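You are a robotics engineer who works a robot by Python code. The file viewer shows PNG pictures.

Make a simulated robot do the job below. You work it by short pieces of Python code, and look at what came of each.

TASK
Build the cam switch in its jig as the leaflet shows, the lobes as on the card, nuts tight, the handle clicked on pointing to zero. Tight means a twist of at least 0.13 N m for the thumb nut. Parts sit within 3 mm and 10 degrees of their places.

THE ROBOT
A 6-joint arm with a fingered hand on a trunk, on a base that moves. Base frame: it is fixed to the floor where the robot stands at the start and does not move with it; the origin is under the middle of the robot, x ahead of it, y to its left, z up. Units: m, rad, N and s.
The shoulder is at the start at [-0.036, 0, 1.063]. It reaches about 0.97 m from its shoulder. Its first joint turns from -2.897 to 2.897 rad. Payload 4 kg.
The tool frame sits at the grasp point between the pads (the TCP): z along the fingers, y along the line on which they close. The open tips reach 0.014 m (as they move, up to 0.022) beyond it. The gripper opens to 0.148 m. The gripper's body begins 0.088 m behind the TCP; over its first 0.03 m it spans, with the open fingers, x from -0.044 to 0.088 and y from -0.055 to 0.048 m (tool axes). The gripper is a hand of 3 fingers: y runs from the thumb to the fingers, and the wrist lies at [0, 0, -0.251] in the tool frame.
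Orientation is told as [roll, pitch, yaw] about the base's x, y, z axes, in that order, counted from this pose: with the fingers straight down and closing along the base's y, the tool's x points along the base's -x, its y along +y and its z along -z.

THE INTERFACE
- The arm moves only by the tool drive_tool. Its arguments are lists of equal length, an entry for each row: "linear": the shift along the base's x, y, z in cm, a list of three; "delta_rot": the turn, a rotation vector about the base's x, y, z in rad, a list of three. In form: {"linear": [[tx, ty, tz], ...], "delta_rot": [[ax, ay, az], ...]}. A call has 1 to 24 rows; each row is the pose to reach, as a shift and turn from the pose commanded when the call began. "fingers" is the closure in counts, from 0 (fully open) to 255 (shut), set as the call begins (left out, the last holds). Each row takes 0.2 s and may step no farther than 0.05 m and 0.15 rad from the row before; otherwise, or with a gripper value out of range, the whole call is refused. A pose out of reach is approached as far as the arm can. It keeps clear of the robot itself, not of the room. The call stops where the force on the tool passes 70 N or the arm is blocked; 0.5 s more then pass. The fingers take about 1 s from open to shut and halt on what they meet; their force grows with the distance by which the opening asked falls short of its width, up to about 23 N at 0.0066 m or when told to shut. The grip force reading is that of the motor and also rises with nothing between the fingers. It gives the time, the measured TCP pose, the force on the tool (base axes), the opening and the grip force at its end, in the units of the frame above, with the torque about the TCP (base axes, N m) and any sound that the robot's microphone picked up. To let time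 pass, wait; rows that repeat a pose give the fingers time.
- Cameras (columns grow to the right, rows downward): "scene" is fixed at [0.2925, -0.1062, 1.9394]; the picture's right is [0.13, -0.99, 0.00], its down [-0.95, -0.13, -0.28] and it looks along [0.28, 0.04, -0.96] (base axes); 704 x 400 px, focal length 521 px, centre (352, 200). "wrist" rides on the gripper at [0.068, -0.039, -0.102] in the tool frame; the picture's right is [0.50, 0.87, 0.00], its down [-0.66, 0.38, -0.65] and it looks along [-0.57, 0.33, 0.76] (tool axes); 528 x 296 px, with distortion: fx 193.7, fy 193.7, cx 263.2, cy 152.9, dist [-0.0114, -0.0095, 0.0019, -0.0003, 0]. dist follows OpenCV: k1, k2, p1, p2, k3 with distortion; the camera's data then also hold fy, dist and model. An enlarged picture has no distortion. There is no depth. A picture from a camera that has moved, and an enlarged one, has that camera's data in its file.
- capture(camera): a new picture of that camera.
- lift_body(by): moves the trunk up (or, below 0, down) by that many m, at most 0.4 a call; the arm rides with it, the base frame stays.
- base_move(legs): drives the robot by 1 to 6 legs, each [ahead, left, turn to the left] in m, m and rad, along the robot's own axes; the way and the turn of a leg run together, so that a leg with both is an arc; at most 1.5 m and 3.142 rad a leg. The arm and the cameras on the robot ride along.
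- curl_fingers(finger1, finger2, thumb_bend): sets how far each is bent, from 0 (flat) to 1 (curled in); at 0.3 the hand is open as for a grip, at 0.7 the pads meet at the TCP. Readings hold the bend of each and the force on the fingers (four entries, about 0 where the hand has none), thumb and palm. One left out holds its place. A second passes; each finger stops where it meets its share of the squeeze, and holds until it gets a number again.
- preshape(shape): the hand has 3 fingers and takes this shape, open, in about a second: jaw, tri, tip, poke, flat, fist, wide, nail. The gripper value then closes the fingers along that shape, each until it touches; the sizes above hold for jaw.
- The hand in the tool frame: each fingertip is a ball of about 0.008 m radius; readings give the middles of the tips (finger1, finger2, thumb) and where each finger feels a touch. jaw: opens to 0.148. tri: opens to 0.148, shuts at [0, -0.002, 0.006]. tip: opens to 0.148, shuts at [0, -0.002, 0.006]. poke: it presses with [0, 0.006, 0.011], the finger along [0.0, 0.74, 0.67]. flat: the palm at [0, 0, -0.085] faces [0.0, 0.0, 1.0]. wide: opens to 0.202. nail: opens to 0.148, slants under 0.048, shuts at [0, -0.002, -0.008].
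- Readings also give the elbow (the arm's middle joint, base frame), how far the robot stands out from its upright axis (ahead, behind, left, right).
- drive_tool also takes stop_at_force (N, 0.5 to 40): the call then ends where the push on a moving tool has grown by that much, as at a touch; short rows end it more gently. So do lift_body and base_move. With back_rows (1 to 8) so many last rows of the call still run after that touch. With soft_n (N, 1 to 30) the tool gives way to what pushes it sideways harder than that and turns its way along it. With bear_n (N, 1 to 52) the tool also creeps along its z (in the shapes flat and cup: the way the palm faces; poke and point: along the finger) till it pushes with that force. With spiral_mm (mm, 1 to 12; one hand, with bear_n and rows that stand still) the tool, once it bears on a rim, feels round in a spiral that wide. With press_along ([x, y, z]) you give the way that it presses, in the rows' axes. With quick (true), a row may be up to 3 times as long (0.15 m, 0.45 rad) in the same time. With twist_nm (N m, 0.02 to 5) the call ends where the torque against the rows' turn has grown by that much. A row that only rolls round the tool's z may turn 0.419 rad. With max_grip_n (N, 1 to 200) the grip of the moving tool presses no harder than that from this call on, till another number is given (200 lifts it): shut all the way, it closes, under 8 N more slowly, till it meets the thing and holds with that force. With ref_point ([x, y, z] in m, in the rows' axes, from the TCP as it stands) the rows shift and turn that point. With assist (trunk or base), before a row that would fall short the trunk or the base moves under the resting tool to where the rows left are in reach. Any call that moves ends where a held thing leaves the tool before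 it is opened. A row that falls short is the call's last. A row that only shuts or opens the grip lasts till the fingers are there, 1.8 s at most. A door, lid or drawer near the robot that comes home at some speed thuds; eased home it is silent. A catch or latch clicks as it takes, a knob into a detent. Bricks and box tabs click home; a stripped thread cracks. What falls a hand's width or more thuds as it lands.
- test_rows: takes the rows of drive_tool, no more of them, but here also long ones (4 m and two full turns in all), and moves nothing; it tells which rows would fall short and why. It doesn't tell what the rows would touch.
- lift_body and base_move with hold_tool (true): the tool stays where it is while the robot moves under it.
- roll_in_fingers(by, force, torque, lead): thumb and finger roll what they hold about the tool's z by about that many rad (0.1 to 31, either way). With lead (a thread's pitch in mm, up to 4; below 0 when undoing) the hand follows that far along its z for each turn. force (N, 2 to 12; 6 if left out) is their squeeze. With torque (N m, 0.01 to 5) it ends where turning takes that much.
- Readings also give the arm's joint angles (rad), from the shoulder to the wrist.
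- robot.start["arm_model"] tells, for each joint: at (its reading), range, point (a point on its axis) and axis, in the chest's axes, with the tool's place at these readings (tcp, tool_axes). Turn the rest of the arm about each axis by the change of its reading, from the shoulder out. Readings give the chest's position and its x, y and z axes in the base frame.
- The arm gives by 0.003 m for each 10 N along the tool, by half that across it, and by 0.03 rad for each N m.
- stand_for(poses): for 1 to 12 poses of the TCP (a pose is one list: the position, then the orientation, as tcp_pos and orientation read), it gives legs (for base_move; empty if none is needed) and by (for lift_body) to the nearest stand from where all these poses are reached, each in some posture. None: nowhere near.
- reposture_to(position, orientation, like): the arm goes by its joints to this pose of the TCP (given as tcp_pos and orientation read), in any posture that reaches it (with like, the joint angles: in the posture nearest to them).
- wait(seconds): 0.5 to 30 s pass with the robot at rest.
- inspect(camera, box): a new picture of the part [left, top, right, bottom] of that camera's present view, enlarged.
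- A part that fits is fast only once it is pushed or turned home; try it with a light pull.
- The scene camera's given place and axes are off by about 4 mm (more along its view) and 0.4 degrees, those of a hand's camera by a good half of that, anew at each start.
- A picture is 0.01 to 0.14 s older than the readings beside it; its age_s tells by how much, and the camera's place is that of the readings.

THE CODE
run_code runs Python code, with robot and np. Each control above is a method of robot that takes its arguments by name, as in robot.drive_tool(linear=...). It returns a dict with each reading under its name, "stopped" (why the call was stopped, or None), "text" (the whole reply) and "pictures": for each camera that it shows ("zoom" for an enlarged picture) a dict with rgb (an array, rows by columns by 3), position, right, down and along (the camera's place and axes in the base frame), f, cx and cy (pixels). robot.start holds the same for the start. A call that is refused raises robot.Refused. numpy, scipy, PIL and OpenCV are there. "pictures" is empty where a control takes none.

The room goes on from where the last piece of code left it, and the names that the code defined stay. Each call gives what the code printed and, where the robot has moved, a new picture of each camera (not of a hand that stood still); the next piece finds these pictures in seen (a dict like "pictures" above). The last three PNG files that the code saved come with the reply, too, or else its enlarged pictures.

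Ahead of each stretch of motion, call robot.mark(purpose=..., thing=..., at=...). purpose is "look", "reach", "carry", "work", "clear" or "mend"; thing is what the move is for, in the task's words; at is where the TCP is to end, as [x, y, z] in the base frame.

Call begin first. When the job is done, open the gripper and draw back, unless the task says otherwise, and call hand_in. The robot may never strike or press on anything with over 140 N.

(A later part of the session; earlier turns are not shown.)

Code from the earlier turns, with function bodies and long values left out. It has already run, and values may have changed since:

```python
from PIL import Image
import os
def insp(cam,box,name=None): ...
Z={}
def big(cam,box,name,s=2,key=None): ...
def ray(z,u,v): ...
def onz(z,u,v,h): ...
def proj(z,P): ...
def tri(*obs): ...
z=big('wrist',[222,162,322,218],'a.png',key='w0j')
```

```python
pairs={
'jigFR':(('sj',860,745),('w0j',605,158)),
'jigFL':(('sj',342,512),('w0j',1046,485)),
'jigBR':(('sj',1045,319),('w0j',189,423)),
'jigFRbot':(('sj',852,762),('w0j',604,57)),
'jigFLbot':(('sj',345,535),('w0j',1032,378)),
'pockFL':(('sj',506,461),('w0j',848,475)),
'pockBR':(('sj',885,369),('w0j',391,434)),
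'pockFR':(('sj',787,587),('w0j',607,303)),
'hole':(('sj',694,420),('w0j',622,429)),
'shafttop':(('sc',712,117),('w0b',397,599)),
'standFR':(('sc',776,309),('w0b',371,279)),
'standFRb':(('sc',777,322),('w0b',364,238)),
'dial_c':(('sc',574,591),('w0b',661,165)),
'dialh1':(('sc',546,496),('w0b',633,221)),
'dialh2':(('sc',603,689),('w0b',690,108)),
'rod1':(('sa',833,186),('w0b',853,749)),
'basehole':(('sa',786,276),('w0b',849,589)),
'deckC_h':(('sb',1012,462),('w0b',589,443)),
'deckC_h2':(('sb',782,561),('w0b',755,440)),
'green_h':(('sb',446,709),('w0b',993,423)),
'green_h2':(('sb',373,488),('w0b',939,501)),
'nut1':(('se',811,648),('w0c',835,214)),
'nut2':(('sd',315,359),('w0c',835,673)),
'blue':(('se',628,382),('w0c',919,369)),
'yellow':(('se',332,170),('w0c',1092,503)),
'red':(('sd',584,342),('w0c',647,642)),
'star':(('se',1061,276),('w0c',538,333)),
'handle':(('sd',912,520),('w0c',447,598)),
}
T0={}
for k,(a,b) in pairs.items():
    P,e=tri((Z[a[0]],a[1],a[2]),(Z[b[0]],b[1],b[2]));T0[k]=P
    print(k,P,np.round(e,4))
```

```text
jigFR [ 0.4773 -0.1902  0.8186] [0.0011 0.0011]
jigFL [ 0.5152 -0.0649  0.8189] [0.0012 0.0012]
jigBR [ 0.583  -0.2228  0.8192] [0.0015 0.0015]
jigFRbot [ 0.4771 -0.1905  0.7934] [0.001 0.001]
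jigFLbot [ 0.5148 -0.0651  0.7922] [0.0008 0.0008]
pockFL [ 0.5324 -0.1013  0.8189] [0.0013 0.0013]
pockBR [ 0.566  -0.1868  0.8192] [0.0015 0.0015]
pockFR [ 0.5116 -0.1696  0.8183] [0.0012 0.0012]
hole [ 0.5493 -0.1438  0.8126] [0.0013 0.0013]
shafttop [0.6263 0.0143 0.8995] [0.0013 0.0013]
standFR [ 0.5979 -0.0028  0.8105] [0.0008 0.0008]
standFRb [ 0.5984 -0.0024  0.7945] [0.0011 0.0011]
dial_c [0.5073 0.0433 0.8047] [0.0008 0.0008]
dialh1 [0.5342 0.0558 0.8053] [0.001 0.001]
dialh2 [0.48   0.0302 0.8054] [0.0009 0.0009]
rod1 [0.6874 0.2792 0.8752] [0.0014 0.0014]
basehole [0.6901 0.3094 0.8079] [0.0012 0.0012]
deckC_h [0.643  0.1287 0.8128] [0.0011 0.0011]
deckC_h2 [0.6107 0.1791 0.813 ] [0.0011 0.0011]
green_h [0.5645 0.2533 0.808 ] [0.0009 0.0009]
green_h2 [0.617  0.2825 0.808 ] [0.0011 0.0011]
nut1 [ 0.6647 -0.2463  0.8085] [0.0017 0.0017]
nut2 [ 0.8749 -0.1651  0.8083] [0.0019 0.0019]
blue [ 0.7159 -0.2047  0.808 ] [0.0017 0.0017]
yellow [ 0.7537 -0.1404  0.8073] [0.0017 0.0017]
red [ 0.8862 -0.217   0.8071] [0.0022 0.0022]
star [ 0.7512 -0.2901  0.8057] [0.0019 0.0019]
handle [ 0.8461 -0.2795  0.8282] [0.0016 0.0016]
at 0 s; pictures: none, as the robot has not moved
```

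```python
S0=dict(robot.start['pictures']['scene'])
for uv in [(98,187),(300,281),(460,355),(704,130),(660,400),(385,30)]:
    print('edge',uv,onz(S0,*uv,0.793))
print('leaflet bottom',onz(S0,199,99,0.793),onz(S0,370,130,0.793))
def show(key,pts,h,name=''):
    P=np.array([onz(Z[key],u,v,h) for u,v in pts])
    d=np.roll(P,-1,0)-P
    print(name,'c',P.mean(0),'sides',np.round(np.linalg.norm(d,axis=1)*1000,1),'ang',np.round(np.degrees(np.arctan2(d[:,1],d[:,0])),1))
    return P
show('sj',[(342,512),(860,745),(1045,319),(538,96)],0.819,'jig')
show('sj',[(506,461),(787,587),(885,369),(605,244)],0.819,'pocket')
show('sj',[(669,429),(704,444),(719,411),(684,396)],0.813,'hole')
show('sa',[(745,468),(978,343),(830,89),(600,210)],0.808,'base')
show('sa',[(555,121),(833,186)],0.875,'rods')
show('sa',[(657,247),(918,309)],0.808,'rodsb')
show('sa',[(248,572),(462,702),(617,489),(408,362)],0.813,'deckA')
show('sa',[(293,561),(570,499)],0.813,'deckA holes')
show('sb',[(559,289),(777,358),(857,152),(644,87)],0.813,'deckB')
show('sb',[(660,119),(757,323)],0.813,'deckB holes')
show('sb',[(744,581),(960,656),(1049,445),(837,372)],0.813,'deckC')
show('sb',[(782,561),(1012,462)],0.813,'deckC holes')
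show('sb',[(807,588),(905,622),(918,594),(821,559)],0.813,'slot')
show('sb',[(877,433),(974,466),(986,435),(891,402)],0.813,'slot')
show('sb',[(836,512),(960,512)],0.813,'pocket dia')
show('sb',[(252,655),(460,747),(568,541),(363,453)],0.808,'green')
show('sb',[(373,488),(446,709)],0.808,'green holes')
show('sc',[(443,632),(614,720),(707,551),(538,465)],0.805,'dial')
show('sc',[(546,496),(603,689)],0.805,'dial holes')
show('sc',[(631,255),(776,309),(832,169),(689,118)],0.8105,'stand')
show('se',[(776,226),(815,225),(821,331),(783,333)],0.806,'bridge')
show('se',[(607,361),(650,363),(650,404),(606,402)],0.808,'blue hole')
show('se',[(557,381),(676,384)],0.808,'blue len')
show('se',[(628,337),(628,427)],0.808,'blue dia')
show('se',[(766,648),(857,648)],0.808,'nut dia')
show('se',[(796,648),(828,648)],0.808,'nut hole')
print()
```

```text
edge (98, 187) [0.5747 0.5231 0.793 ]
edge (300, 281) [0.424  0.0257 0.793 ]
edge (460, 355) [ 0.3159 -0.334   0.793 ]
edge (704, 130) [ 0.9082 -0.8716  0.793 ]
edge (660, 400) [ 0.2826 -0.7496  0.793 ]
edge (385, 30) [ 1.0786 -0.0851  0.793 ]
leaflet bottom [0.826  0.3404 0.793 ] [ 0.8009 -0.0817  0.793 ]
jig c [ 0.5483 -0.1428  0.819 ] sides [130.7 110.5 130.7 110.9] ang [-106.8  -17.    73.   163. ]
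pocket c [ 0.5484 -0.1428  0.819 ] sides [71.3 57.1 71.9 57.3] ang [-106.9  -17.3   72.9  163.3]
hole c [ 0.5484 -0.1428  0.813 ] sides [8.9 8.7 8.9 8.7] ang [-106.   -17.1   73.9  163. ]
base c [0.689  0.3096 0.808 ] sides [56.2 70.3 56.  70.3] ang [ -51.4   39.5  128.6 -140.7]
rods c [0.6895 0.3102 0.875 ] sides [60.5 60.5] ang [-96.1  83.9]
rodsb c [0.6886 0.3097 0.808 ] sides [59.9 59.9] ang [-96.3  83.7]
deckA c [0.6199 0.3703 0.813 ] sides [56.7 55.8 56.  56.1] ang [-113.2  -23.    66.4  156.2]
deckA holes c [0.6199 0.3708 0.813 ] sides [59.6 59.6] ang [-68.6 111.4]
deckB c [0.6935 0.2142 0.813 ] sides [57.3 56.5 56.4 56.1] ang [-100.5   -9.4   79.9  169.7]
deckB holes c [0.6936 0.2145 0.813 ] sides [60.1 60.1] ang [-145.4   34.6]
deckC c [0.6255 0.1544 0.813 ] sides [56.1 56.6 55.7 56.7] ang [-101.8  -12.    78.   167.6]
deckC holes c [0.6259 0.1546 0.813 ] sides [59.8 59.8] ang [-57.4 122.6]
slot c [0.605  0.1591 0.813 ] sides [25.5  7.6 25.4  7.9] ang [-101.8  -13.8   77.4  165.6]
slot c [0.6464 0.1499 0.813 ] sides [25.4  8.3 25.   8.5] ang [-101.7  -10.1   77.9  167.1]
pocket dia c [0.6257 0.1544 0.813 ] sides [30. 30.] ang [-82.3  97.7]
green c [0.5899 0.268  0.808 ] sides [56.6 56.3 56.2 56. ] ang [-106.2  -15.6   74.1  164. ]
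green holes c [0.5899 0.2684 0.808 ] sides [59.9 59.9] ang [-150.7   29.3]
dial c [0.5066 0.0433 0.805 ] sides [56.5 56.  56.4 56.1] ang [-109.4  -19.7   70.5  160.1]
dial holes c [0.5064 0.0436 0.805 ] sides [60. 60.] ang [-154.6   25.4]
stand c [0.6251 0.0151 0.8105] sides [46.4 46.3 45.9 45.8] ang [-103.3  -12.6   77.3  166.9]
bridge c [ 0.7426 -0.2355  0.806 ] sides [ 8.  22.9  7.7 23.2] ang [ -80.7 -171.8  100.9    8.8]
blue hole c [ 0.7149 -0.2032  0.808 ] sides [8.7 8.8 8.9 8.8] ang [ -85.1 -174.4   95.     4.4]
blue len c [ 0.7146 -0.2009  0.808 ] sides [24. 24.] ang [-83.8  96.2]
blue dia c [ 0.715  -0.2032  0.808 ] sides [19.3 19.3] ang [-174.3    5.7]
nut dia c [ 0.664  -0.2449  0.808 ] sides [18.1 18.1] ang [-82.3  97.7]
nut hole c [ 0.664 -0.245  0.808] sides [6.4 6.4] ang [-82.3  97.7]
at 0 s; pictures: none, as the robot has not moved
```

```python
J=np.array([0.5484,-0.1428]); JY=np.radians(-17.0)
ev=np.array([np.cos(JY),np.sin(JY)]); eu=np.array([np.sin(JY),-np.cos(JY)])
def uv(P): 
    d=np.array(P[:2])-J; return np.array([d@eu,d@ev])
print(robot.start['text'])
far=onz(Z['sd'],1163,429,0.807); print(far,uv(far))
sets={'jig':[[0.548,-0.143,0.85,0,0,0],[0.548,-0.143,0.97,0,0,0]],
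'blue':[[0.548,-0.143,0.85,0,0,0],[0.62,0.37,0.81,0,0,0],[0.689,0.31,0.81,0,0,0]],
'grey':[[0.548,-0.143,0.85,0,0,0],[0.886,-0.217,0.81,0,0,0],[far[0],far[1],0.81,0,0,0]],
'all':[[0.548,-0.143,0.85,0,0,0],[0.886,-0.217,0.81,0,0,0],[far[0],far[1],0.81,0,0,0],[0.62,0.37,0.81,0,0,0],[0.689,0.31,0.81,0,0,0],[0.548,-0.143,0.97,0,0,0]]}
for k,v in sets.items():
    r=robot.stand_for(poses=v); print(k,r['text'],{a:b for a,b in r.items() if a not in('text','pictures')})
for tgt in [[0.548,-0.143,0.85],[0.62,0.37,0.81],[0.886,-0.217,0.81]]:
    d=(np.array(tgt)-robot.start['tcp_pos'])*100
    r=robot.test_rows(linear=[list(d)],delta_rot=[[0,0,0]]); print(r['text'])
big('scene',[220,340,340,400],'a.png')
big('scene',[440,330,600,400],'b.png')
big('wrist',[300,0,528,128],'c.png')
```

```text
clock: 0.0
tcp_pos: [0.2386, -0.3328, 1.0526]
orientation: [0.0, 0.0, 0.0]
contact_force: [-0.4, 0.1, -1.0]
moment: [0.02, 0.02, 0.02]
grip_width: 0.148
grip_force: 0.1
shape: jaw
bend: [0.3, 0.3, 0.3]
finger forces: [0.1, 0.1, 0.1, 0.1, 0.1, 0.1]
fingertips: [[0.0712, 0.0415, 0.0061], [-0.0712, 0.0404, 0.0059], [0.0003, -0.082, 0.0064]]
joint angles: [0.969, 0.077, 0.0, 1.855, 0.159, 1.114, -2.602]
elbow: [0.0666, -0.0559, 1.4215]
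trunk travel left (down, up): [-0.215, 0.102]
robot x, y, heading: [-0.004, 0.0056, 0.004]
stands out: [0.321, 0.305, 0.347, 0.423]
chest position: [-0.0651, -0.0003, 1.0689]
chest axes: [[0.9849, 0.0, -0.1729], [0.0, 1.0, 0.0], [0.1729, 0.0, 0.9849]]
[ 0.8819 -0.3279  0.807 ] [0.0795 0.373 ]
jig legs: []
by: 0.1 {'stopped': None, 'legs': [], 'by': 0.1}
blue legs: [[0.225, 0.075, 0.0]]
by: 0.0 {'stopped': None, 'legs': [[0.225, 0.075, 0.0]], 'by': 0.0}
grey legs: [[0.375, 0.0, 0.0]]
by: -0.1 {'stopped': None, 'legs': [[0.375, 0.0, 0.0]], 'by': -0.1}
all legs: [[0.3, -0.075, 0.0]]
by: 0.0 {'stopped': None, 'legs': [[0.3, -0.075, 0.0]], 'by': 0.0}
every row is in reach
fingertips at the last pose, as now bent (base frame): [[0.477, -0.102, 0.843], [0.619, -0.102, 0.844], [0.548, -0.225, 0.844]]
would fall short: row 1 (row 1: the arm is stretched; short by 0.035 m and 0.0 rad; no clear posture reaches the last pose from here; it does with the base 0.1 m ahead and 0.0 to the left; it does with the tool turned by [0.367, -0.367, 0.0] rad about the base axes; with assist the robot looks for a place from which the rows are in reach)
fingertips at the last pose, as now bent (base frame): [[0.549, 0.411, 0.803], [0.691, 0.411, 0.804], [0.62, 0.288, 0.804]]
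would fall short: row 1 (row 1: the arm is stretched; short by 0.273 m and 0.0 rad; no clear posture reaches the last pose from here; it does with the base 0.3 m ahead and 0.0 to the left; with assist the robot looks for a place from which the rows are in reach)
fingertips at the last pose, as now bent (base frame): [[0.815, -0.176, 0.803], [0.957, -0.176, 0.804], [0.886, -0.299, 0.804]]
at 0 s; pictures: scene, wrist, a.png, b.png, c.png
```

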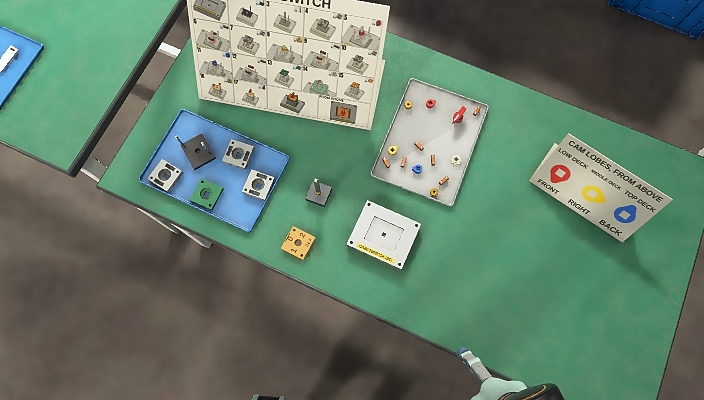

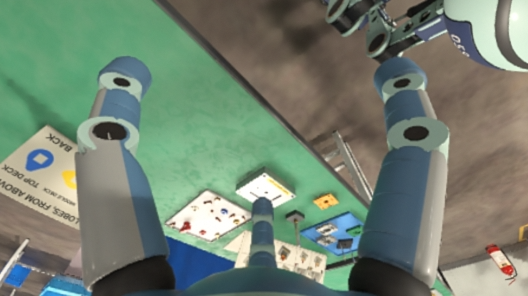

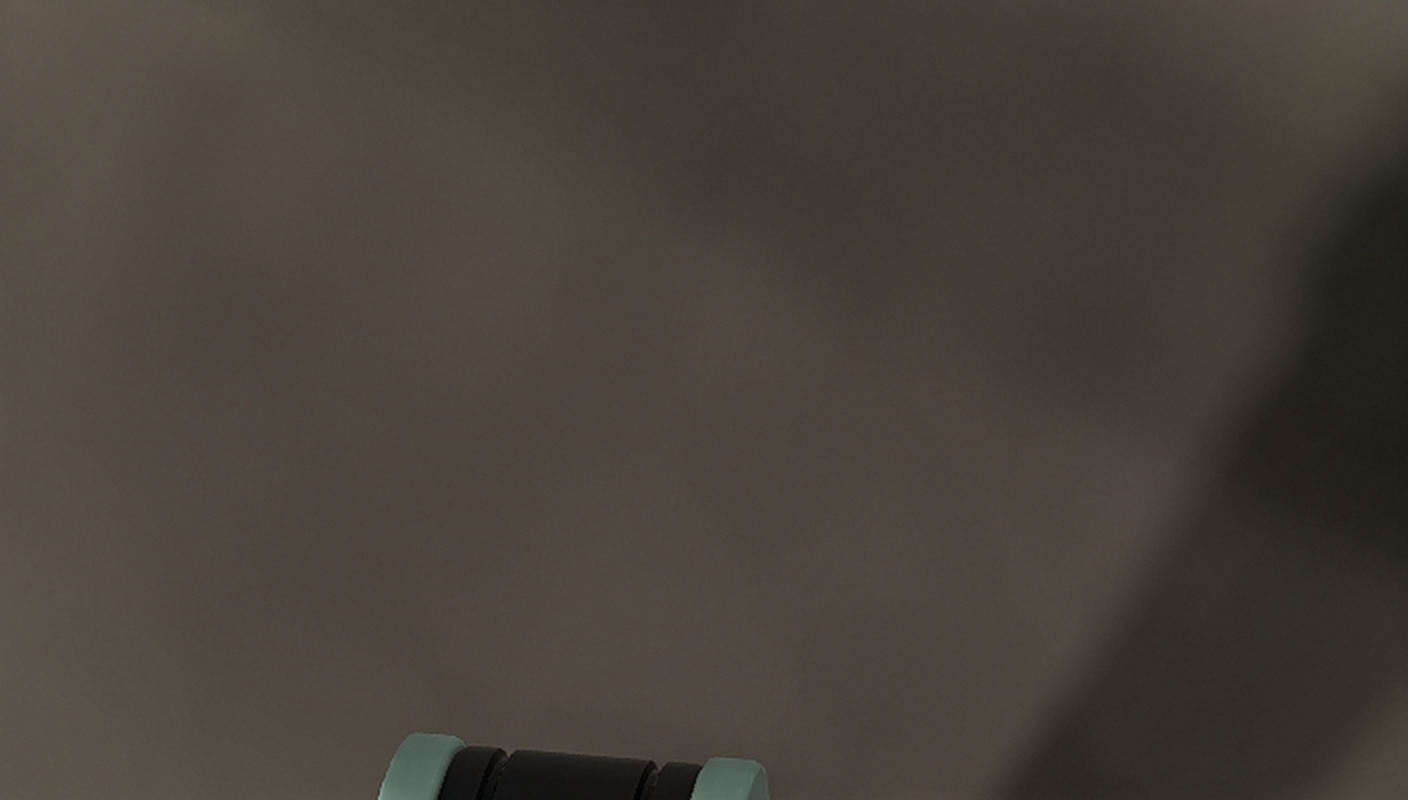

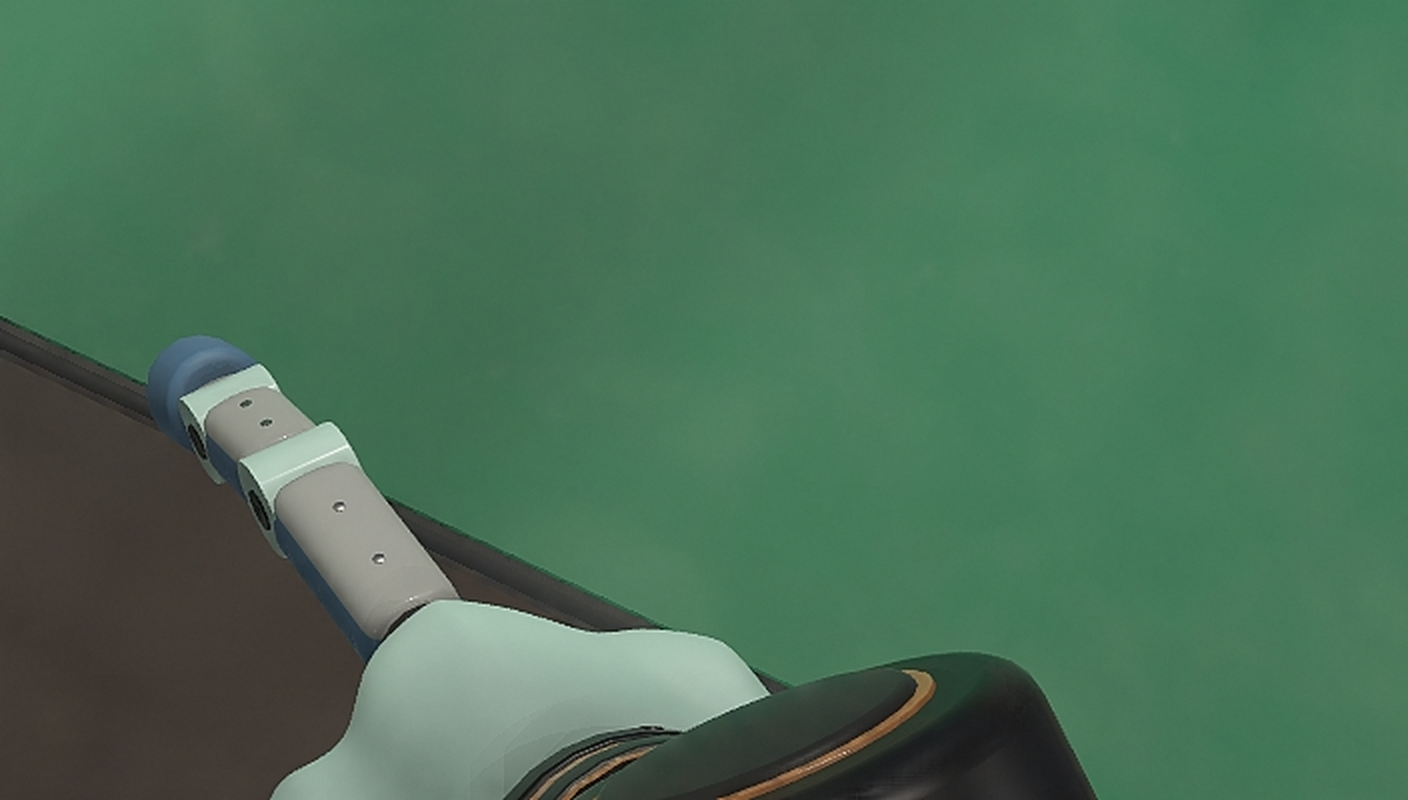

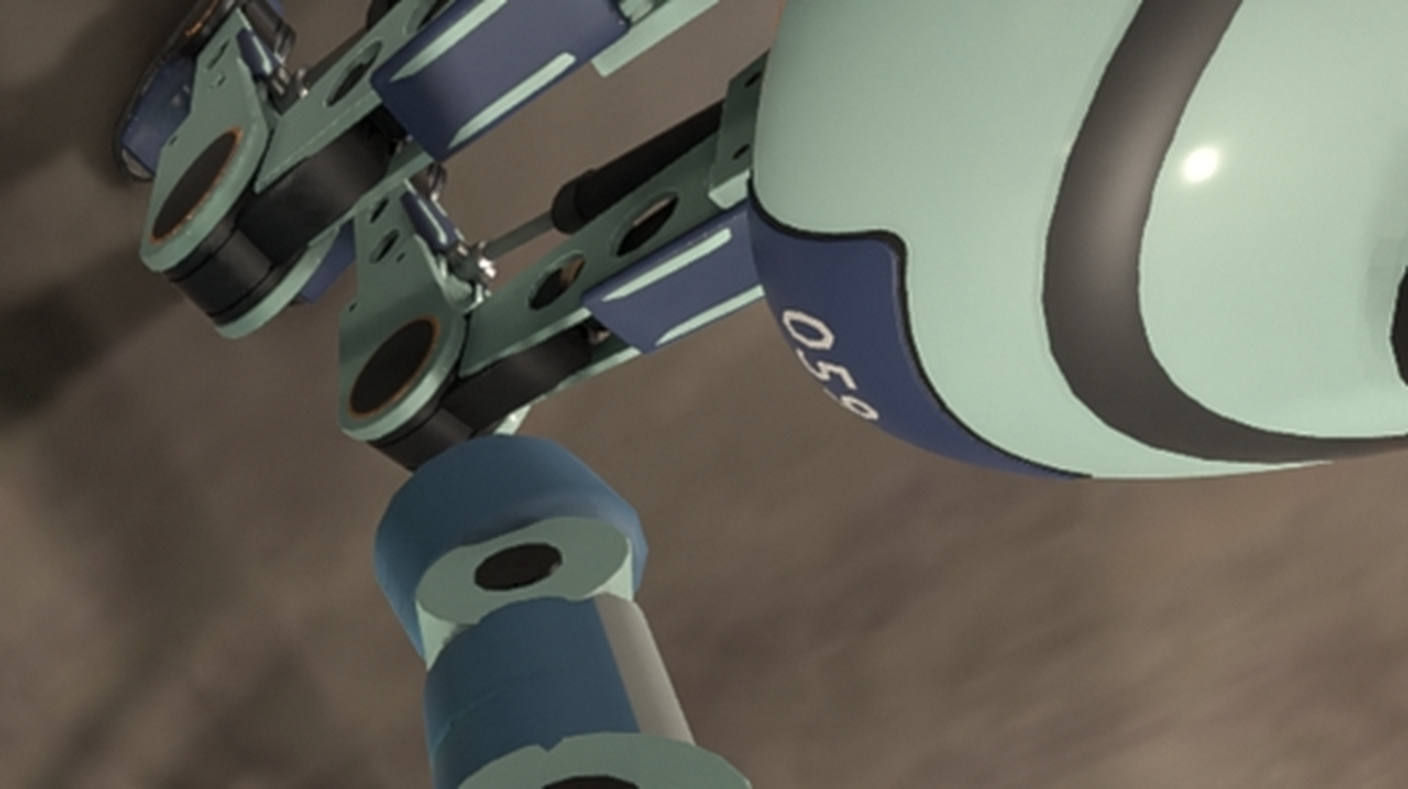

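```python
z=big('wrist',[300,0,528,128],'x.png',key='w0body')
def ony(z,u,v,y):
    o,d=ray(z,u,v); return o+d*(y-o[1])/d[1]
for nm,(u,v),ys in [('trunk front',(1150,478),[0,-0.03]),('trunk front2',(950,440),[0,-0.03]),('trunk low',(800,350),[0,-0.03]),('trunk low2',(752,200),[-0.06,-0.1]),('top',(1400,438),[0]),('kneeR',(197,185),[-0.15,-0.17]),('kneeL',(395,368),[0.06,0.08]),('thighL',(755,290),[0.1]),('thighL2',(650,352),[0.1]),('footR',(125,160),[-0.12,-0.16])]:
    print(nm,[ony(z,u,v,y) for y in ys])
for h in [0.35,0.45,0.55]: print(onz(S0,252,396,h),onz(S0,286,398,h))
big('wrist',[290,90,400,230],'a.png')
big('scene',[60,130,260,270],'b.png')
big('wrist',[120,0,340,160],'c.png')
os.remove('x.png')
```

```text
trunk front [array([ 0.0528, -0.    ,  0.8647]), array([ 0.0623, -0.03  ,  0.8879])]
trunk front2 [array([0.0581, 0.    , 0.8069]), array([ 0.0671, -0.03  ,  0.8348])]
trunk low [array([0.0446, 0.    , 0.7226]), array([ 0.0548, -0.03  ,  0.7573])]
trunk low2 [array([ 0.0246, -0.06  ,  0.7127]), array([ 0.0433, -0.1   ,  0.769 ])]
top [array([0.031 , 0.    , 0.8972])]
kneeR [array([ 0.0921, -0.15  ,  0.3961]), array([ 0.0991, -0.17  ,  0.464 ])]
kneeL [array([0.0957, 0.06  , 0.3704]), array([0.0922, 0.08  , 0.3343])]
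thighL [array([-0.0098,  0.1   ,  0.5472])]
thighL2 [array([0.0297, 0.1   , 0.5202])]
footR [array([ 0.0761, -0.12  ,  0.057 ]), array([ 0.0911, -0.16  ,  0.2304])]
[0.1323 0.1598 0.35  ] [0.1401 0.0623 0.35  ]
[0.1424 0.143  0.45  ] [0.1497 0.0517 0.45  ]
[0.1525 0.1263 0.55  ] [0.1593 0.0411 0.55  ]
at 0 s; pictures: a.png, b.png, c.png
```

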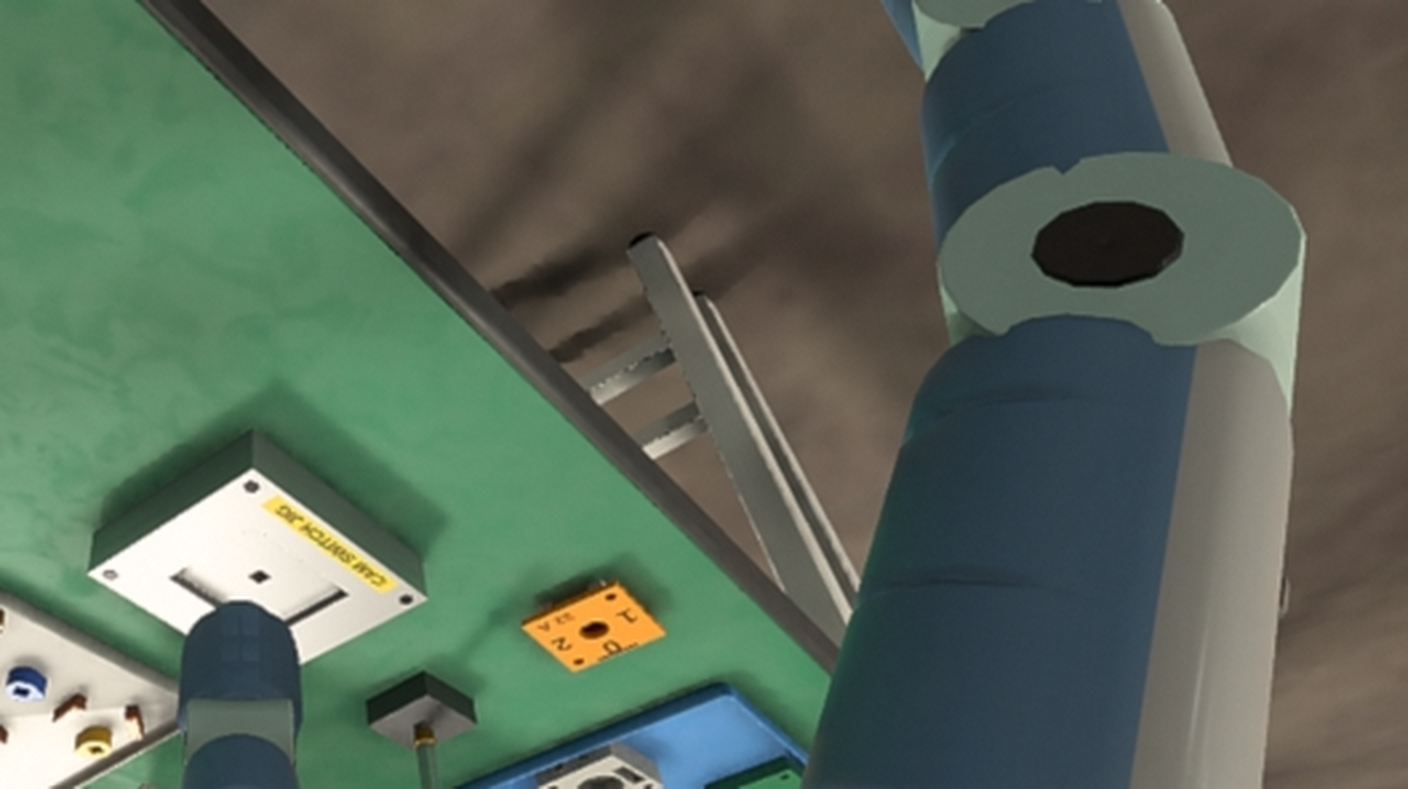

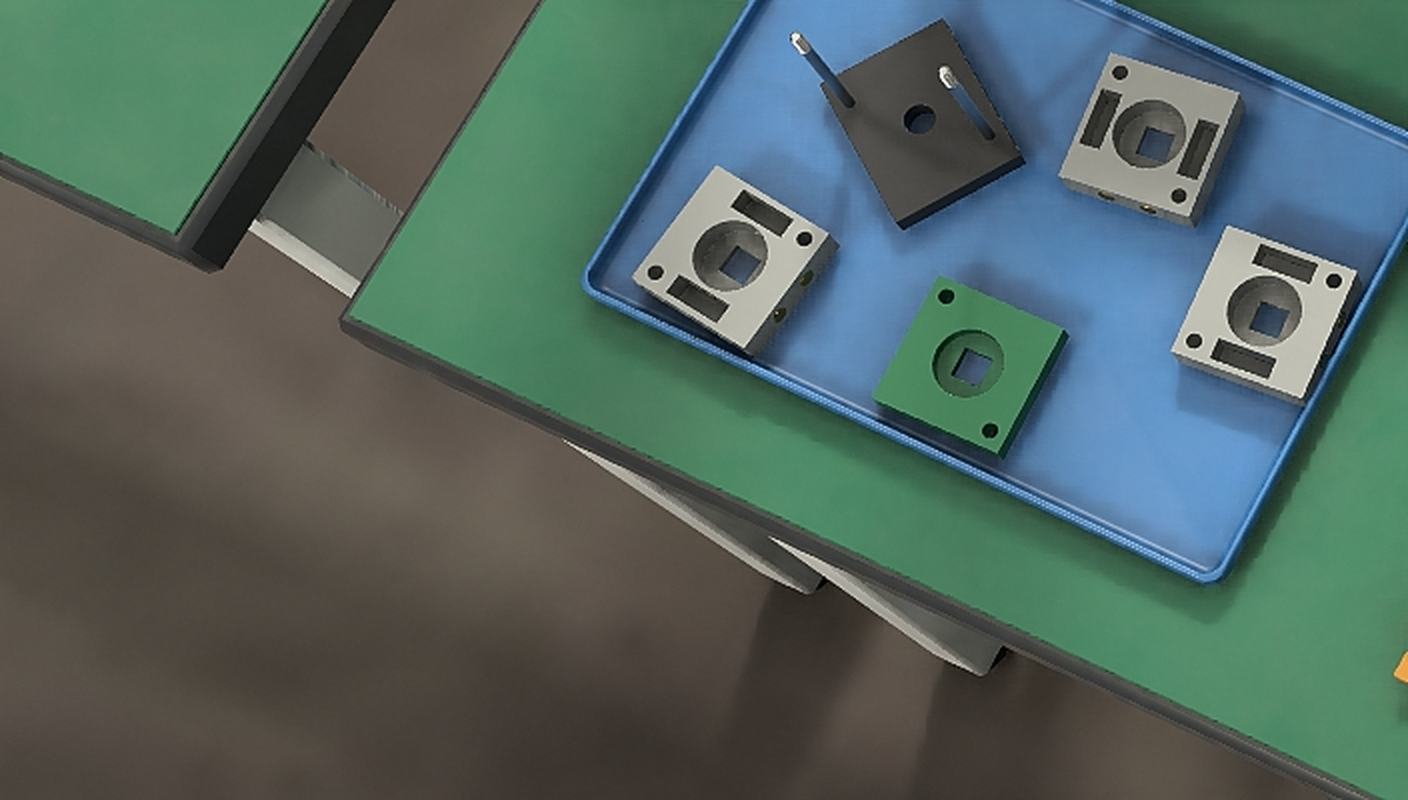

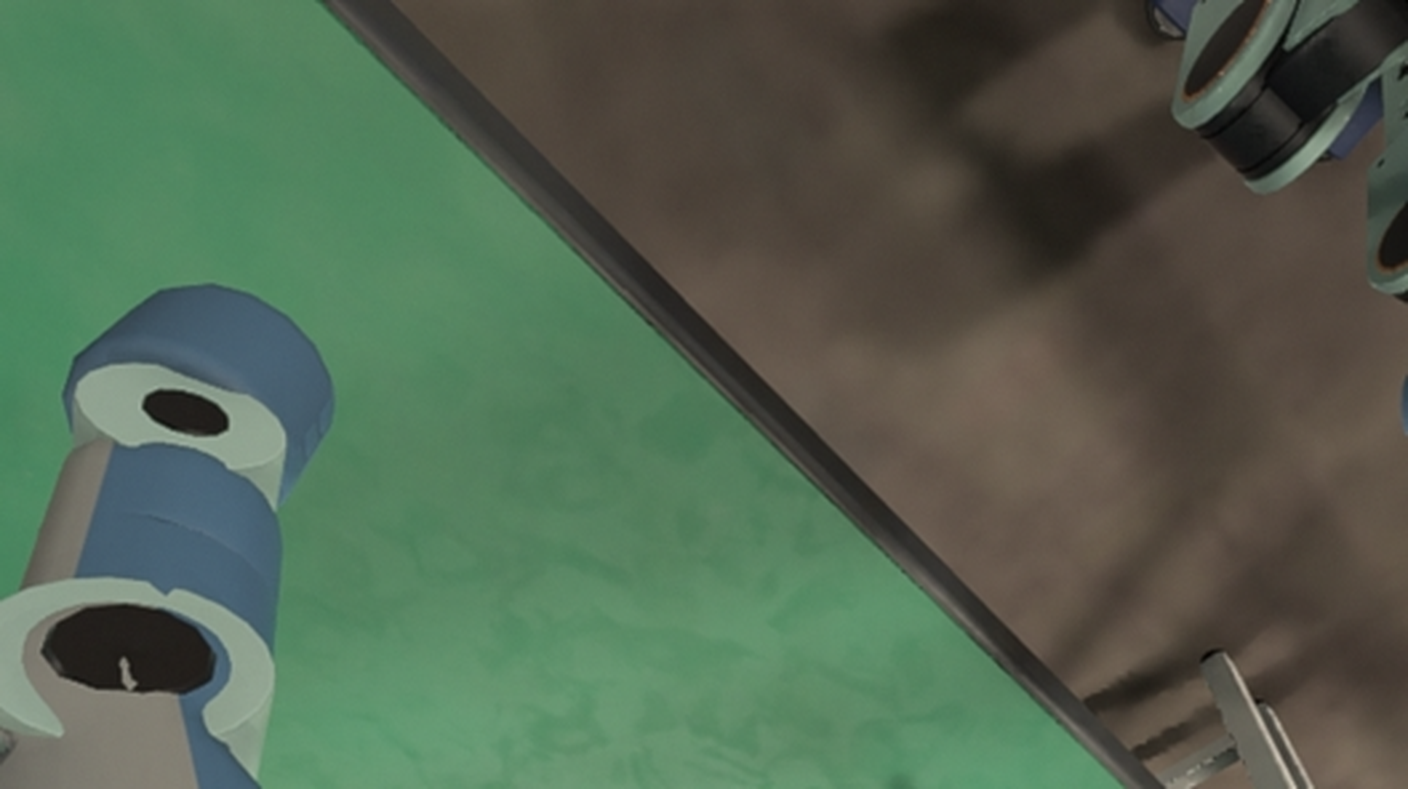

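```python
src = r'''
import numpy as np, cv2
from PIL import Image, ImageDraw
from scipy.ndimage import map_coordinates, gaussian_filter
from scipy.optimize import least_squares
from scipy.spatial.transform import Rotation as Rot
def Rz(a): return np.array([[np.cos(a),-np.sin(a),0],[np.sin(a),np.cos(a),0],[0,0,1]])
def camR(z): 
    R=np.array([z['right'],z['down'],z['along']],float).T
    U,_,V=np.linalg.svd(R); return U@V
def pj(z,P):   # array index coords of the raw picture
    q=(np.atleast_2d(P)-z['position'])@camR(z)
    return np.c_[q[:,0]/q[:,2]*z['f']+z['cx']-0.5,q[:,1]/q[:,2]*z['f']+z['cy']-0.5]
def seg(a,b,n=None,m=0.12):
    a=np.array(a,float);b=np.array(b,float);L=np.linalg.norm(b-a)
    n=n or int(np.clip(L/1.0,6,30))
    t=np.linspace(m,1-m,n)[:,None]
    return np.c_[a+(b-a)*t,np.tile((b-a)/L,(n,1))]
def rect(w,h,c=(0,0,0),sides=(0,1,2,3),n=None,m=0.12):
    c=np.array(c,float);P=[c+np.array([sx*w/2,sy*h/2,0]) for sx,sy in[(-1,-1),(1,-1),(1,1),(-1,1)]]
    return np.vstack([seg(P[i],P[(i+1)%4],n,m) for i in sides])
def circ(d,c=(0,0,0),n=24,a0=0,a1=360):
    a=np.radians(np.linspace(a0,a1,n,endpoint=False)+(a1-a0)/n/2)
    return np.c_[c[0]+d/2*np.cos(a),c[1]+d/2*np.sin(a),c[2]+0*a,-np.sin(a),np.cos(a),0*a]
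def poseR(p):
    return Rot.from_rotvec([p.get('rx',0),p.get('ry',0),0]).as_matrix()@Rz(p['yaw'])
def place(M,p):
    R=poseR(p)
    return M[:,:3]@R.T/1000+np.array([p['x'],p['y'],p['z']]), M[:,3:]@R.T
def edges(z,P,T,rng,thr=4.0,sig=0.8):
    key='_g%.1f'%sig
    if key not in z: z[key]=gaussian_filter(z['rgb'].astype(float),(sig,sig,0))
    g=z[key];H,W=g.shape[:2]
    u=pj(z,P);t=pj(z,P+T*1e-4)-u;t/=np.linalg.norm(t,axis=1)[:,None]+1e-12
    n=np.c_[-t[:,1],t[:,0]]
    s=np.arange(-rng-1,rng+1.01,0.25)
    prof=0
    for k in(-1.5,0,1.5):
        X=u[:,None,:]+n[:,None,:]*s[None,:,None]+k*t[:,None,:]
        prof=prof+np.stack([map_coordinates(g[...,c],[X[...,1],X[...,0]],order=1,mode='nearest') for c in range(3)],-1)/3
    G=np.linalg.norm(prof[:,4:]-prof[:,:-4],axis=2)/np.sqrt(3);s2=s[2:-2]
    sc=np.sqrt(G)*np.exp(-0.5*(s2/(rng*0.9))**2)
    loc=np.zeros_like(G,bool);loc[:,1:-1]=(G[:,1:-1]>=G[:,:-2])&(G[:,1:-1]>=G[:,2:])
    i=np.argmax(sc*loc,1);i=np.clip(i,1,G.shape[1]-2);r=np.arange(len(i))
    a,b,c=G[r,i-1],G[r,i],G[r,i+1]
    off=s2[i]+0.25*np.clip(0.5*(a-c)/(a-2*b+c-1e-9),-1,1)
    ok=(b>thr)&loc[r,i]&(u[:,0]>3)&(u[:,0]<W-4)&(u[:,1]>3)&(u[:,1]<H-4)
    if z.get('mask') is not None:
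        ui=np.clip(np.round(u).astype(int),0,[W-1,H-1]); ok&=~z['mask'][ui[:,1],ui[:,0]]
    return u+n*off[:,None],n,ok
SC={'x':1e-3,'y':1e-3,'z':1e-3,'yaw':0.02,'rx':0.02,'ry':0.02}
def fit(zs,model,p,free=('x','y','yaw'),rngs=(8,5,3,2,2),thr=4.0,prior=None):
    if isinstance(zs,dict): zs=[zs]
    p=dict(p);sc=np.array([SC.get(k,1.0) for k in free]);p00=dict(p)
    for rng in rngs:
        P,T=place(model(p),p);E=[edges(z,P,T,rng,thr) for z in zs]
        x0=np.array([p[k] for k in free])
        def res(x):
            q=dict(p);q.update(zip(free,x0+x*sc));P,_=place(model(q),q)
            r=[((pj(z,P)-e)*n).sum(1)[ok] for z,(e,n,ok) in zip(zs,E)]
            if prior: r.append(np.array([(q[k]-p00[k])/s*0.5 for k,s in prior.items()]))
            return np.concatenate(r)
        r=least_squares(res,np.zeros(len(free)),loss='cauchy',f_scale=max(0.4,rng/6))
        p.update(zip(free,x0+r.x*sc))
    p['_n']=int((abs(r.fun)<0.8).sum());p['_N']=len(P)*len(zs);p['_med']=float(np.median(abs(r.fun)))
    p['_E']=E
    return p
def fmt(p): return ' '.join((f"{k}={np.degrees(v):.2f}d" if k in('yaw','rx','ry') else f"{k}={v:.5f}" if k in 'xyz' else f"{k}={v:.2f}") for k,v in p.items() if k!='_E')
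def overlay(z,items,name=None,s=2,crop=None):
    im=Image.fromarray(z['rgb']);im=im.resize((int(im.width*s),int(im.height*s)),Image.LANCZOS);d=ImageDraw.Draw(im)
    cols=[(255,0,255),(0,255,255),(255,255,0),(0,255,0),(255,80,0)]
    for i,it in enumerate(items):
        P=place(it[0](it[1]),it[1])[0] if isinstance(it,tuple) else np.atleast_2d(it)
        for u,v in (pj(z,P)+0.5)*s-0.5: d.ellipse([u-1,v-1,u+1,v+1],fill=cols[i%5])
    if crop is not None: im=im.crop([int(c) for c in crop])
    if name: im.save(name)
    return im
def sheet(ims,name,cols=3):
    w=max(i.width for i in ims);h=max(i.height for i in ims);rows=(len(ims)+cols-1)//cols
    S=Image.new('RGB',(w*cols,h*rows))
    for k,i in enumerate(ims): S.paste(i,(k%cols*w,k//cols*h))
    S.save(name)
'''
open('vis.py','w').write(src); exec(src)
def zoom_at(cam,P,w,base=None):
    b=base or (S0 if cam=='scene' else None)
    u,v=pj(b,P)[0]+0.5; H,W=b['rgb'].shape[:2]; h=w*H/W
    l=np.clip(u-w/2,0,W-w); t=np.clip(v-h/2,0,H-h)
    return insp(cam,[float(l),float(t),float(l+w),float(t+h)])
D=np.radians
R0=21.21
def m_jig(p): return np.vstack([rect(p.get('W',130),p.get('H',110)),rect(p.get('pw',71.2),p.get('ph',57.2),sides=(2,3))])
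def m_base(p): return np.vstack([rect(p.get('W',70),p.get('H',56)),circ(p.get('d',13))])
def m_deck(p):
    r=p.get('r',R0);sy=p.get('sy',21.2)
    return np.vstack([rect(p.get('W',56),p.get('W',56)),circ(p.get('d',30),n=40),circ(p.get('hd',6.4),(r,r,0),12),circ(p.get('hd',6.4),(-r,-r,0),12),rect(p.get('sl',25),p.get('sw',8),(0,sy,0),n=12),rect(p.get('sl',25),p.get('sw',8),(0,-sy,0),n=12)])
def m_green(p):
    r=p.get('r',R0)
    return np.vstack([rect(p.get('W',56),p.get('W',56)),circ(p.get('d',28),n=40),circ(p.get('hd',6.4),(r,r,0),12),circ(p.get('hd',6.4),(-r,-r,0),12)])
# yaw of a part = direction of its own x axis ("right" in the jig)
def PP(x,y,z,yaw,**k): return dict(x=x,y=y,z=z,yaw=D(yaw),**k)
parts={'jig':(m_jig,PP(0.5484,-0.1428,0.819,-107,W=130.6,H=110.5,pw=71.4,ph=57.2),('W','H','pw','ph')),
'base':(m_base,PP(0.689,0.3096,0.808,-140.6,W=70.3,H=56.1,d=13),('W','H','d')),
'deckA':(m_deck,PP(0.6199,0.3705,0.813,-113.4,W=56.2,d=30,hd=6.4,r=R0,sl=25,sw=8,sy=21.2),('W','d','hd','r','sl','sw','sy')),
'deckB':(m_deck,PP(0.6935,0.2143,0.813,-190,W=56.2,d=30,hd=6.4,r=R0,sl=25,sw=8,sy=21.2),('W','d','hd','r','sl','sw','sy')),
'deckC':(m_deck,PP(0.6257,0.1545,0.813,-102.1,W=56.2,d=30,hd=6.4,r=R0,sl=25,sw=8,sy=21.2),('W','d','hd','r','sl','sw','sy')),
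'green':(m_green,PP(0.5899,0.2682,0.808,-15.9,W=56.2,d=28,hd=6.4,r=R0),('W','d','hd','r')),
'dial':(m_green,PP(0.5065,0.0434,0.805,-19.6,W=56.2,d=14,hd=6.0,r=R0),('W','d','hd','r')),
}
SZ={};SF={};ims=[]
for k,(m,p,fr) in parts.items():
    z=zoom_at('scene',[p['x'],p['y'],p['z']],130 if k=='jig' else 110);SZ[k]=z
    q=fit(z,m,p,('x','y','yaw')+fr,rngs=(4,3,2,2));SF[k]=q;print(k,fmt(q))
    c=(pj(z,[q['x'],q['y'],q['z']])[0])*2
    ims.append(overlay(z,[(m,q)],crop=[c[0]-230,c[1]-230,c[0]+230,c[1]+230]))
sheet(ims[1:],'a.png')
```

```text
jig x=0.54846 y=-0.14268 z=0.81900 yaw=-106.97d W=130.70 H=110.74 pw=71.92 ph=57.41 _n=180.00 _N=180.00 _med=0.02
base x=0.68901 y=0.31016 z=0.80800 yaw=-141.07d W=70.28 H=56.44 d=12.84 _n=138.00 _N=144.00 _med=0.06
deckA x=0.61983 y=0.37064 z=0.81300 yaw=-113.57d W=56.45 d=29.87 hd=6.24 r=21.16 sl=25.20 sw=8.96 sy=21.16 _n=280.00 _N=280.00 _med=0.06
deckB x=0.69362 y=0.21465 z=0.81300 yaw=-190.48d W=56.43 d=29.87 hd=6.27 r=21.17 sl=25.11 sw=9.05 sy=21.17 _n=280.00 _N=280.00 _med=0.05
deckC x=0.62574 y=0.15461 z=0.81300 yaw=-102.49d W=56.44 d=29.88 hd=6.30 r=21.18 sl=25.17 sw=9.00 sy=21.15 _n=280.00 _N=280.00 _med=0.05
green x=0.58992 y=0.26842 z=0.80800 yaw=-15.95d W=56.42 d=28.34 hd=6.33 r=21.15 _n=184.00 _N=184.00 _med=0.08
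dial x=0.50630 y=0.04362 z=0.80500 yaw=-19.57d W=56.61 d=16.21 hd=6.32 r=21.19 _n=184.00 _N=184.00 _med=0.10
at 0 s; pictures: a.png
```

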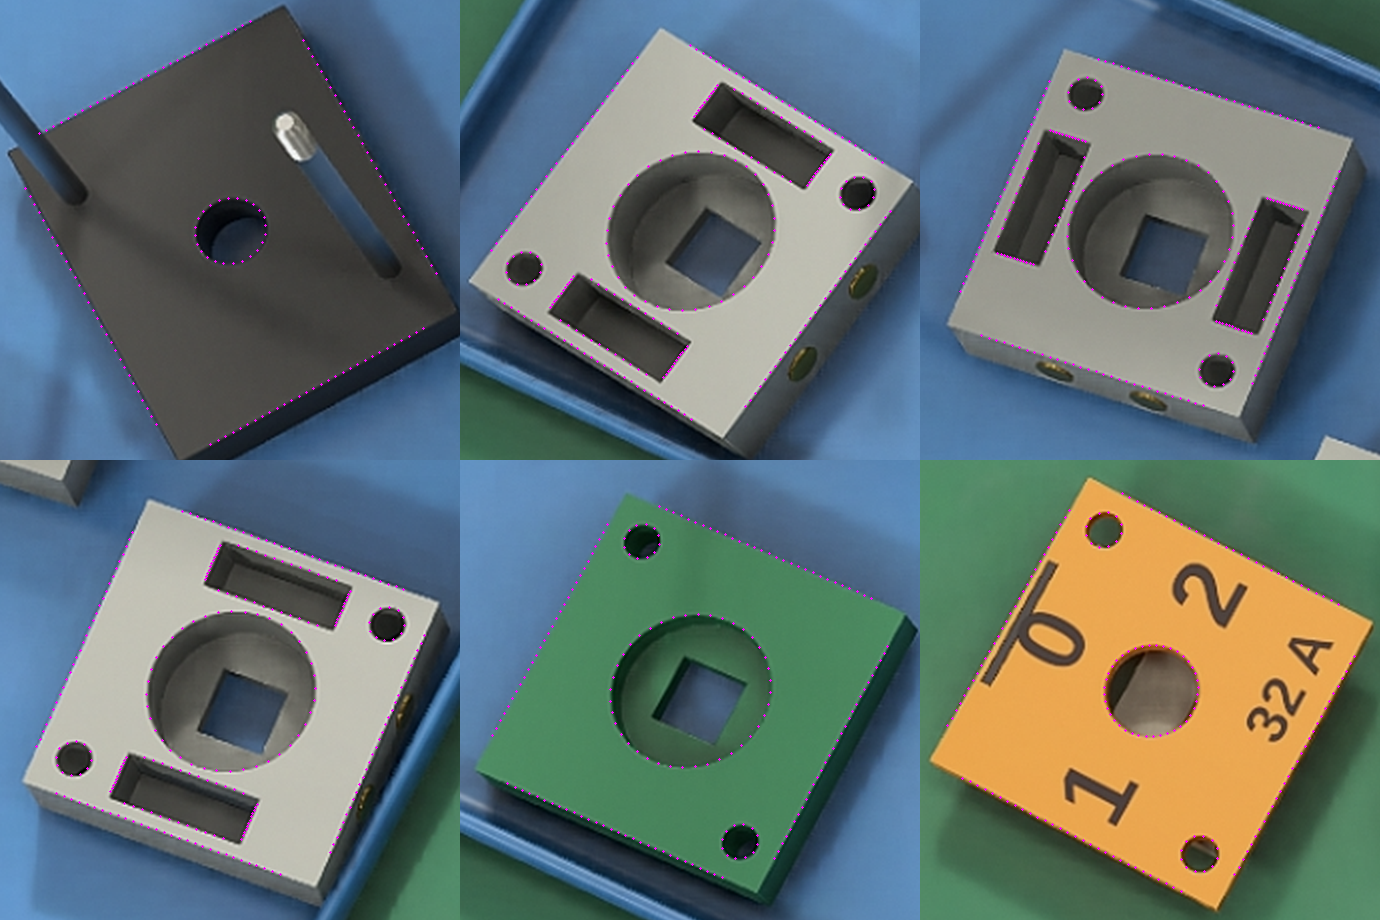

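```python
def m_cam(p):  # lobe along own +x
    d=p.get('d',19);L=p.get('L',14)
    return np.vstack([rect(p.get('h',8.7),p.get('h',8.7),n=10),circ(d,n=30,a0=65,a1=295),seg((L,-1.2,0),(L,1.2,0),3)])
def m_bridge(p):
    e=p.get('e',7.5)
    return np.vstack([rect(p.get('l',23),p.get('w',7.4),n=12),circ(p.get('d',4.4),(e,0,p.get('rz',0.3)),12),circ(p.get('d',4.4),(-e,0,p.get('rz',0.3)),12)])
def m_nut(p): return np.vstack([circ(p.get('D',17.5),n=36),circ(p.get('d',6),n=16)])
def m_star(p): return np.vstack([circ(p.get('D',14.4),n=36),rect(p.get('h',8.7),p.get('h',8.7),n=10)])
def m_stand(p): return rect(p.get('W',46),p.get('W',46))
def init2(key,a,b,h):
    A=onz(Z[key],*a,h);B=onz(Z[key],*b,h);d=B-A
    return A,B,np.degrees(np.arctan2(d[1],d[0]))
small={}
for k,key,a,b in [('red','sd',(584,342),(650,316)),('yellow','se',(332,170),(383,128)),('blue','se',(628,382),(558,380))]:
    A,B,y=init2(key,a,b,0.808);small[k]=(m_cam,PP(*A,y,d=19,L=14,h=8.7),('d','L','h'))
for k,key,a,b in [('br1','se',(244,274),(282,341)),('br2','se',(473,264),(451,336)),('br3','se',(611,88),(667,142)),('br4','se',(796,240),(802,315)),('br5','se',(953,488),(894,536)),('br6','sd',(1182,397),(1144,461))]:
    A,B,y=init2(key,a,b,0.807);small[k]=(m_bridge,PP(*(A+B)/2,y,l=23,w=7.4,e=7.5,d=4.4),('l','w','e','d'))
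for k,key,a in [('nut1','se',(811,648)),('nut2','sd',(315,359))]:
    small[k]=(m_nut,PP(*onz(Z[key],*a,0.808),0,D=17.5,d=6),('D','d'))
A,B,y=init2('se',(1061,276),(1060,249),0.806);small['star']=(m_star,PP(*A,y+45,D=14.4,h=8.7),('D','h'))
small['stand']=(m_stand,PP(0.6251,0.0151,0.8105,-103,W=46),('W',))
ims=[]
for k,(m,p,fr) in small.items():
    z=zoom_at('scene',[p['x'],p['y'],p['z']],100);SZ[k]=z
    q=fit(z,m,p,(('x','y') if 'nut' in k else ('x','y','yaw'))+fr,rngs=(3,2,1.5,1.5));SF[k]=q;print(k,fmt(q))
    c=(pj(z,[q['x'],q['y'],q['z']])[0])*3
    ims.append(overlay(z,[(m,q)],s=3,crop=[c[0]-150,c[1]-150,c[0]+150,c[1]+150]))
parts.update(small)
z=zoom_at('scene',[0.846,-0.2795,0.828],100);SZ['handle']=z
c=(pj(z,[0.846,-0.2795,0.828])[0])*2
ims.append(overlay(z,[],s=2,crop=[c[0]-150,c[1]-150,c[0]+150,c[1]+150]))
sheet(ims,'a.png',5)
z=zoom_at('scene',[0.6255,0.0147,0.86],60);SZ['shaft']=z;overlay(z,[],'b.png')
z=zoom_at('scene',[0.689,0.31,0.85],70);SZ['rods']=z;overlay(z,[],'c.png')
```

```text
red x=0.88490 y=-0.21519 z=0.80800 yaw=-59.95d d=18.99 L=13.90 h=8.79 _n=72.00 _N=73.00 _med=0.08
yellow x=0.75256 y=-0.13895 z=0.80800 yaw=-42.67d d=19.04 L=13.89 h=8.68 _n=73.00 _N=73.00 _med=0.09
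blue x=0.71512 y=-0.20326 z=0.80800 yaw=92.01d d=19.04 L=14.10 h=8.77 _n=72.00 _N=73.00 _med=0.11
br1 x=0.72123 y=-0.12854 z=0.80700 yaw=-144.54d l=22.94 w=7.22 e=8.05 d=4.07 _n=67.00 _N=72.00 _med=0.14
br2 x=0.72817 y=-0.16781 z=0.80700 yaw=170.46d l=23.16 w=7.35 e=8.04 d=4.18 _n=66.00 _N=72.00 _med=0.10
br3 x=0.77323 y=-0.19953 z=0.80700 yaw=-129.26d l=23.37 w=7.13 e=8.06 d=3.98 _n=71.00 _N=72.00 _med=0.13
br4 x=0.74215 y=-0.23566 z=0.80700 yaw=-170.38d l=23.21 w=7.27 e=7.91 d=3.93 _n=60.00 _N=72.00 _med=0.22
br5 x=0.69578 y=-0.26436 z=0.80700 yaw=137.34d l=23.27 w=7.33 e=8.07 d=4.11 _n=71.00 _N=72.00 _med=0.11
br6 x=0.88145 y=-0.32740 z=0.80700 yaw=156.14d l=23.17 w=7.45 e=8.44 d=4.07 _n=65.00 _N=72.00 _med=0.12
nut1 x=0.66415 y=-0.24483 z=0.80800 yaw=0.00d D=17.90 d=5.97 _n=47.00 _N=52.00 _med=0.27
nut2 x=0.87371 y=-0.16383 z=0.80800 yaw=0.00d D=17.46 d=5.72 _n=43.00 _N=52.00 _med=0.33
star x=0.75043 y=-0.28818 z=0.80600 yaw=45.06d D=14.32 h=8.62 _n=76.00 _N=76.00 _med=0.11
stand x=0.62526 y=0.01548 z=0.81050 yaw=-103.33d W=45.83 _n=101.00 _N=120.00 _med=0.14
at 0 s; pictures: a.png, b.png, c.png
```

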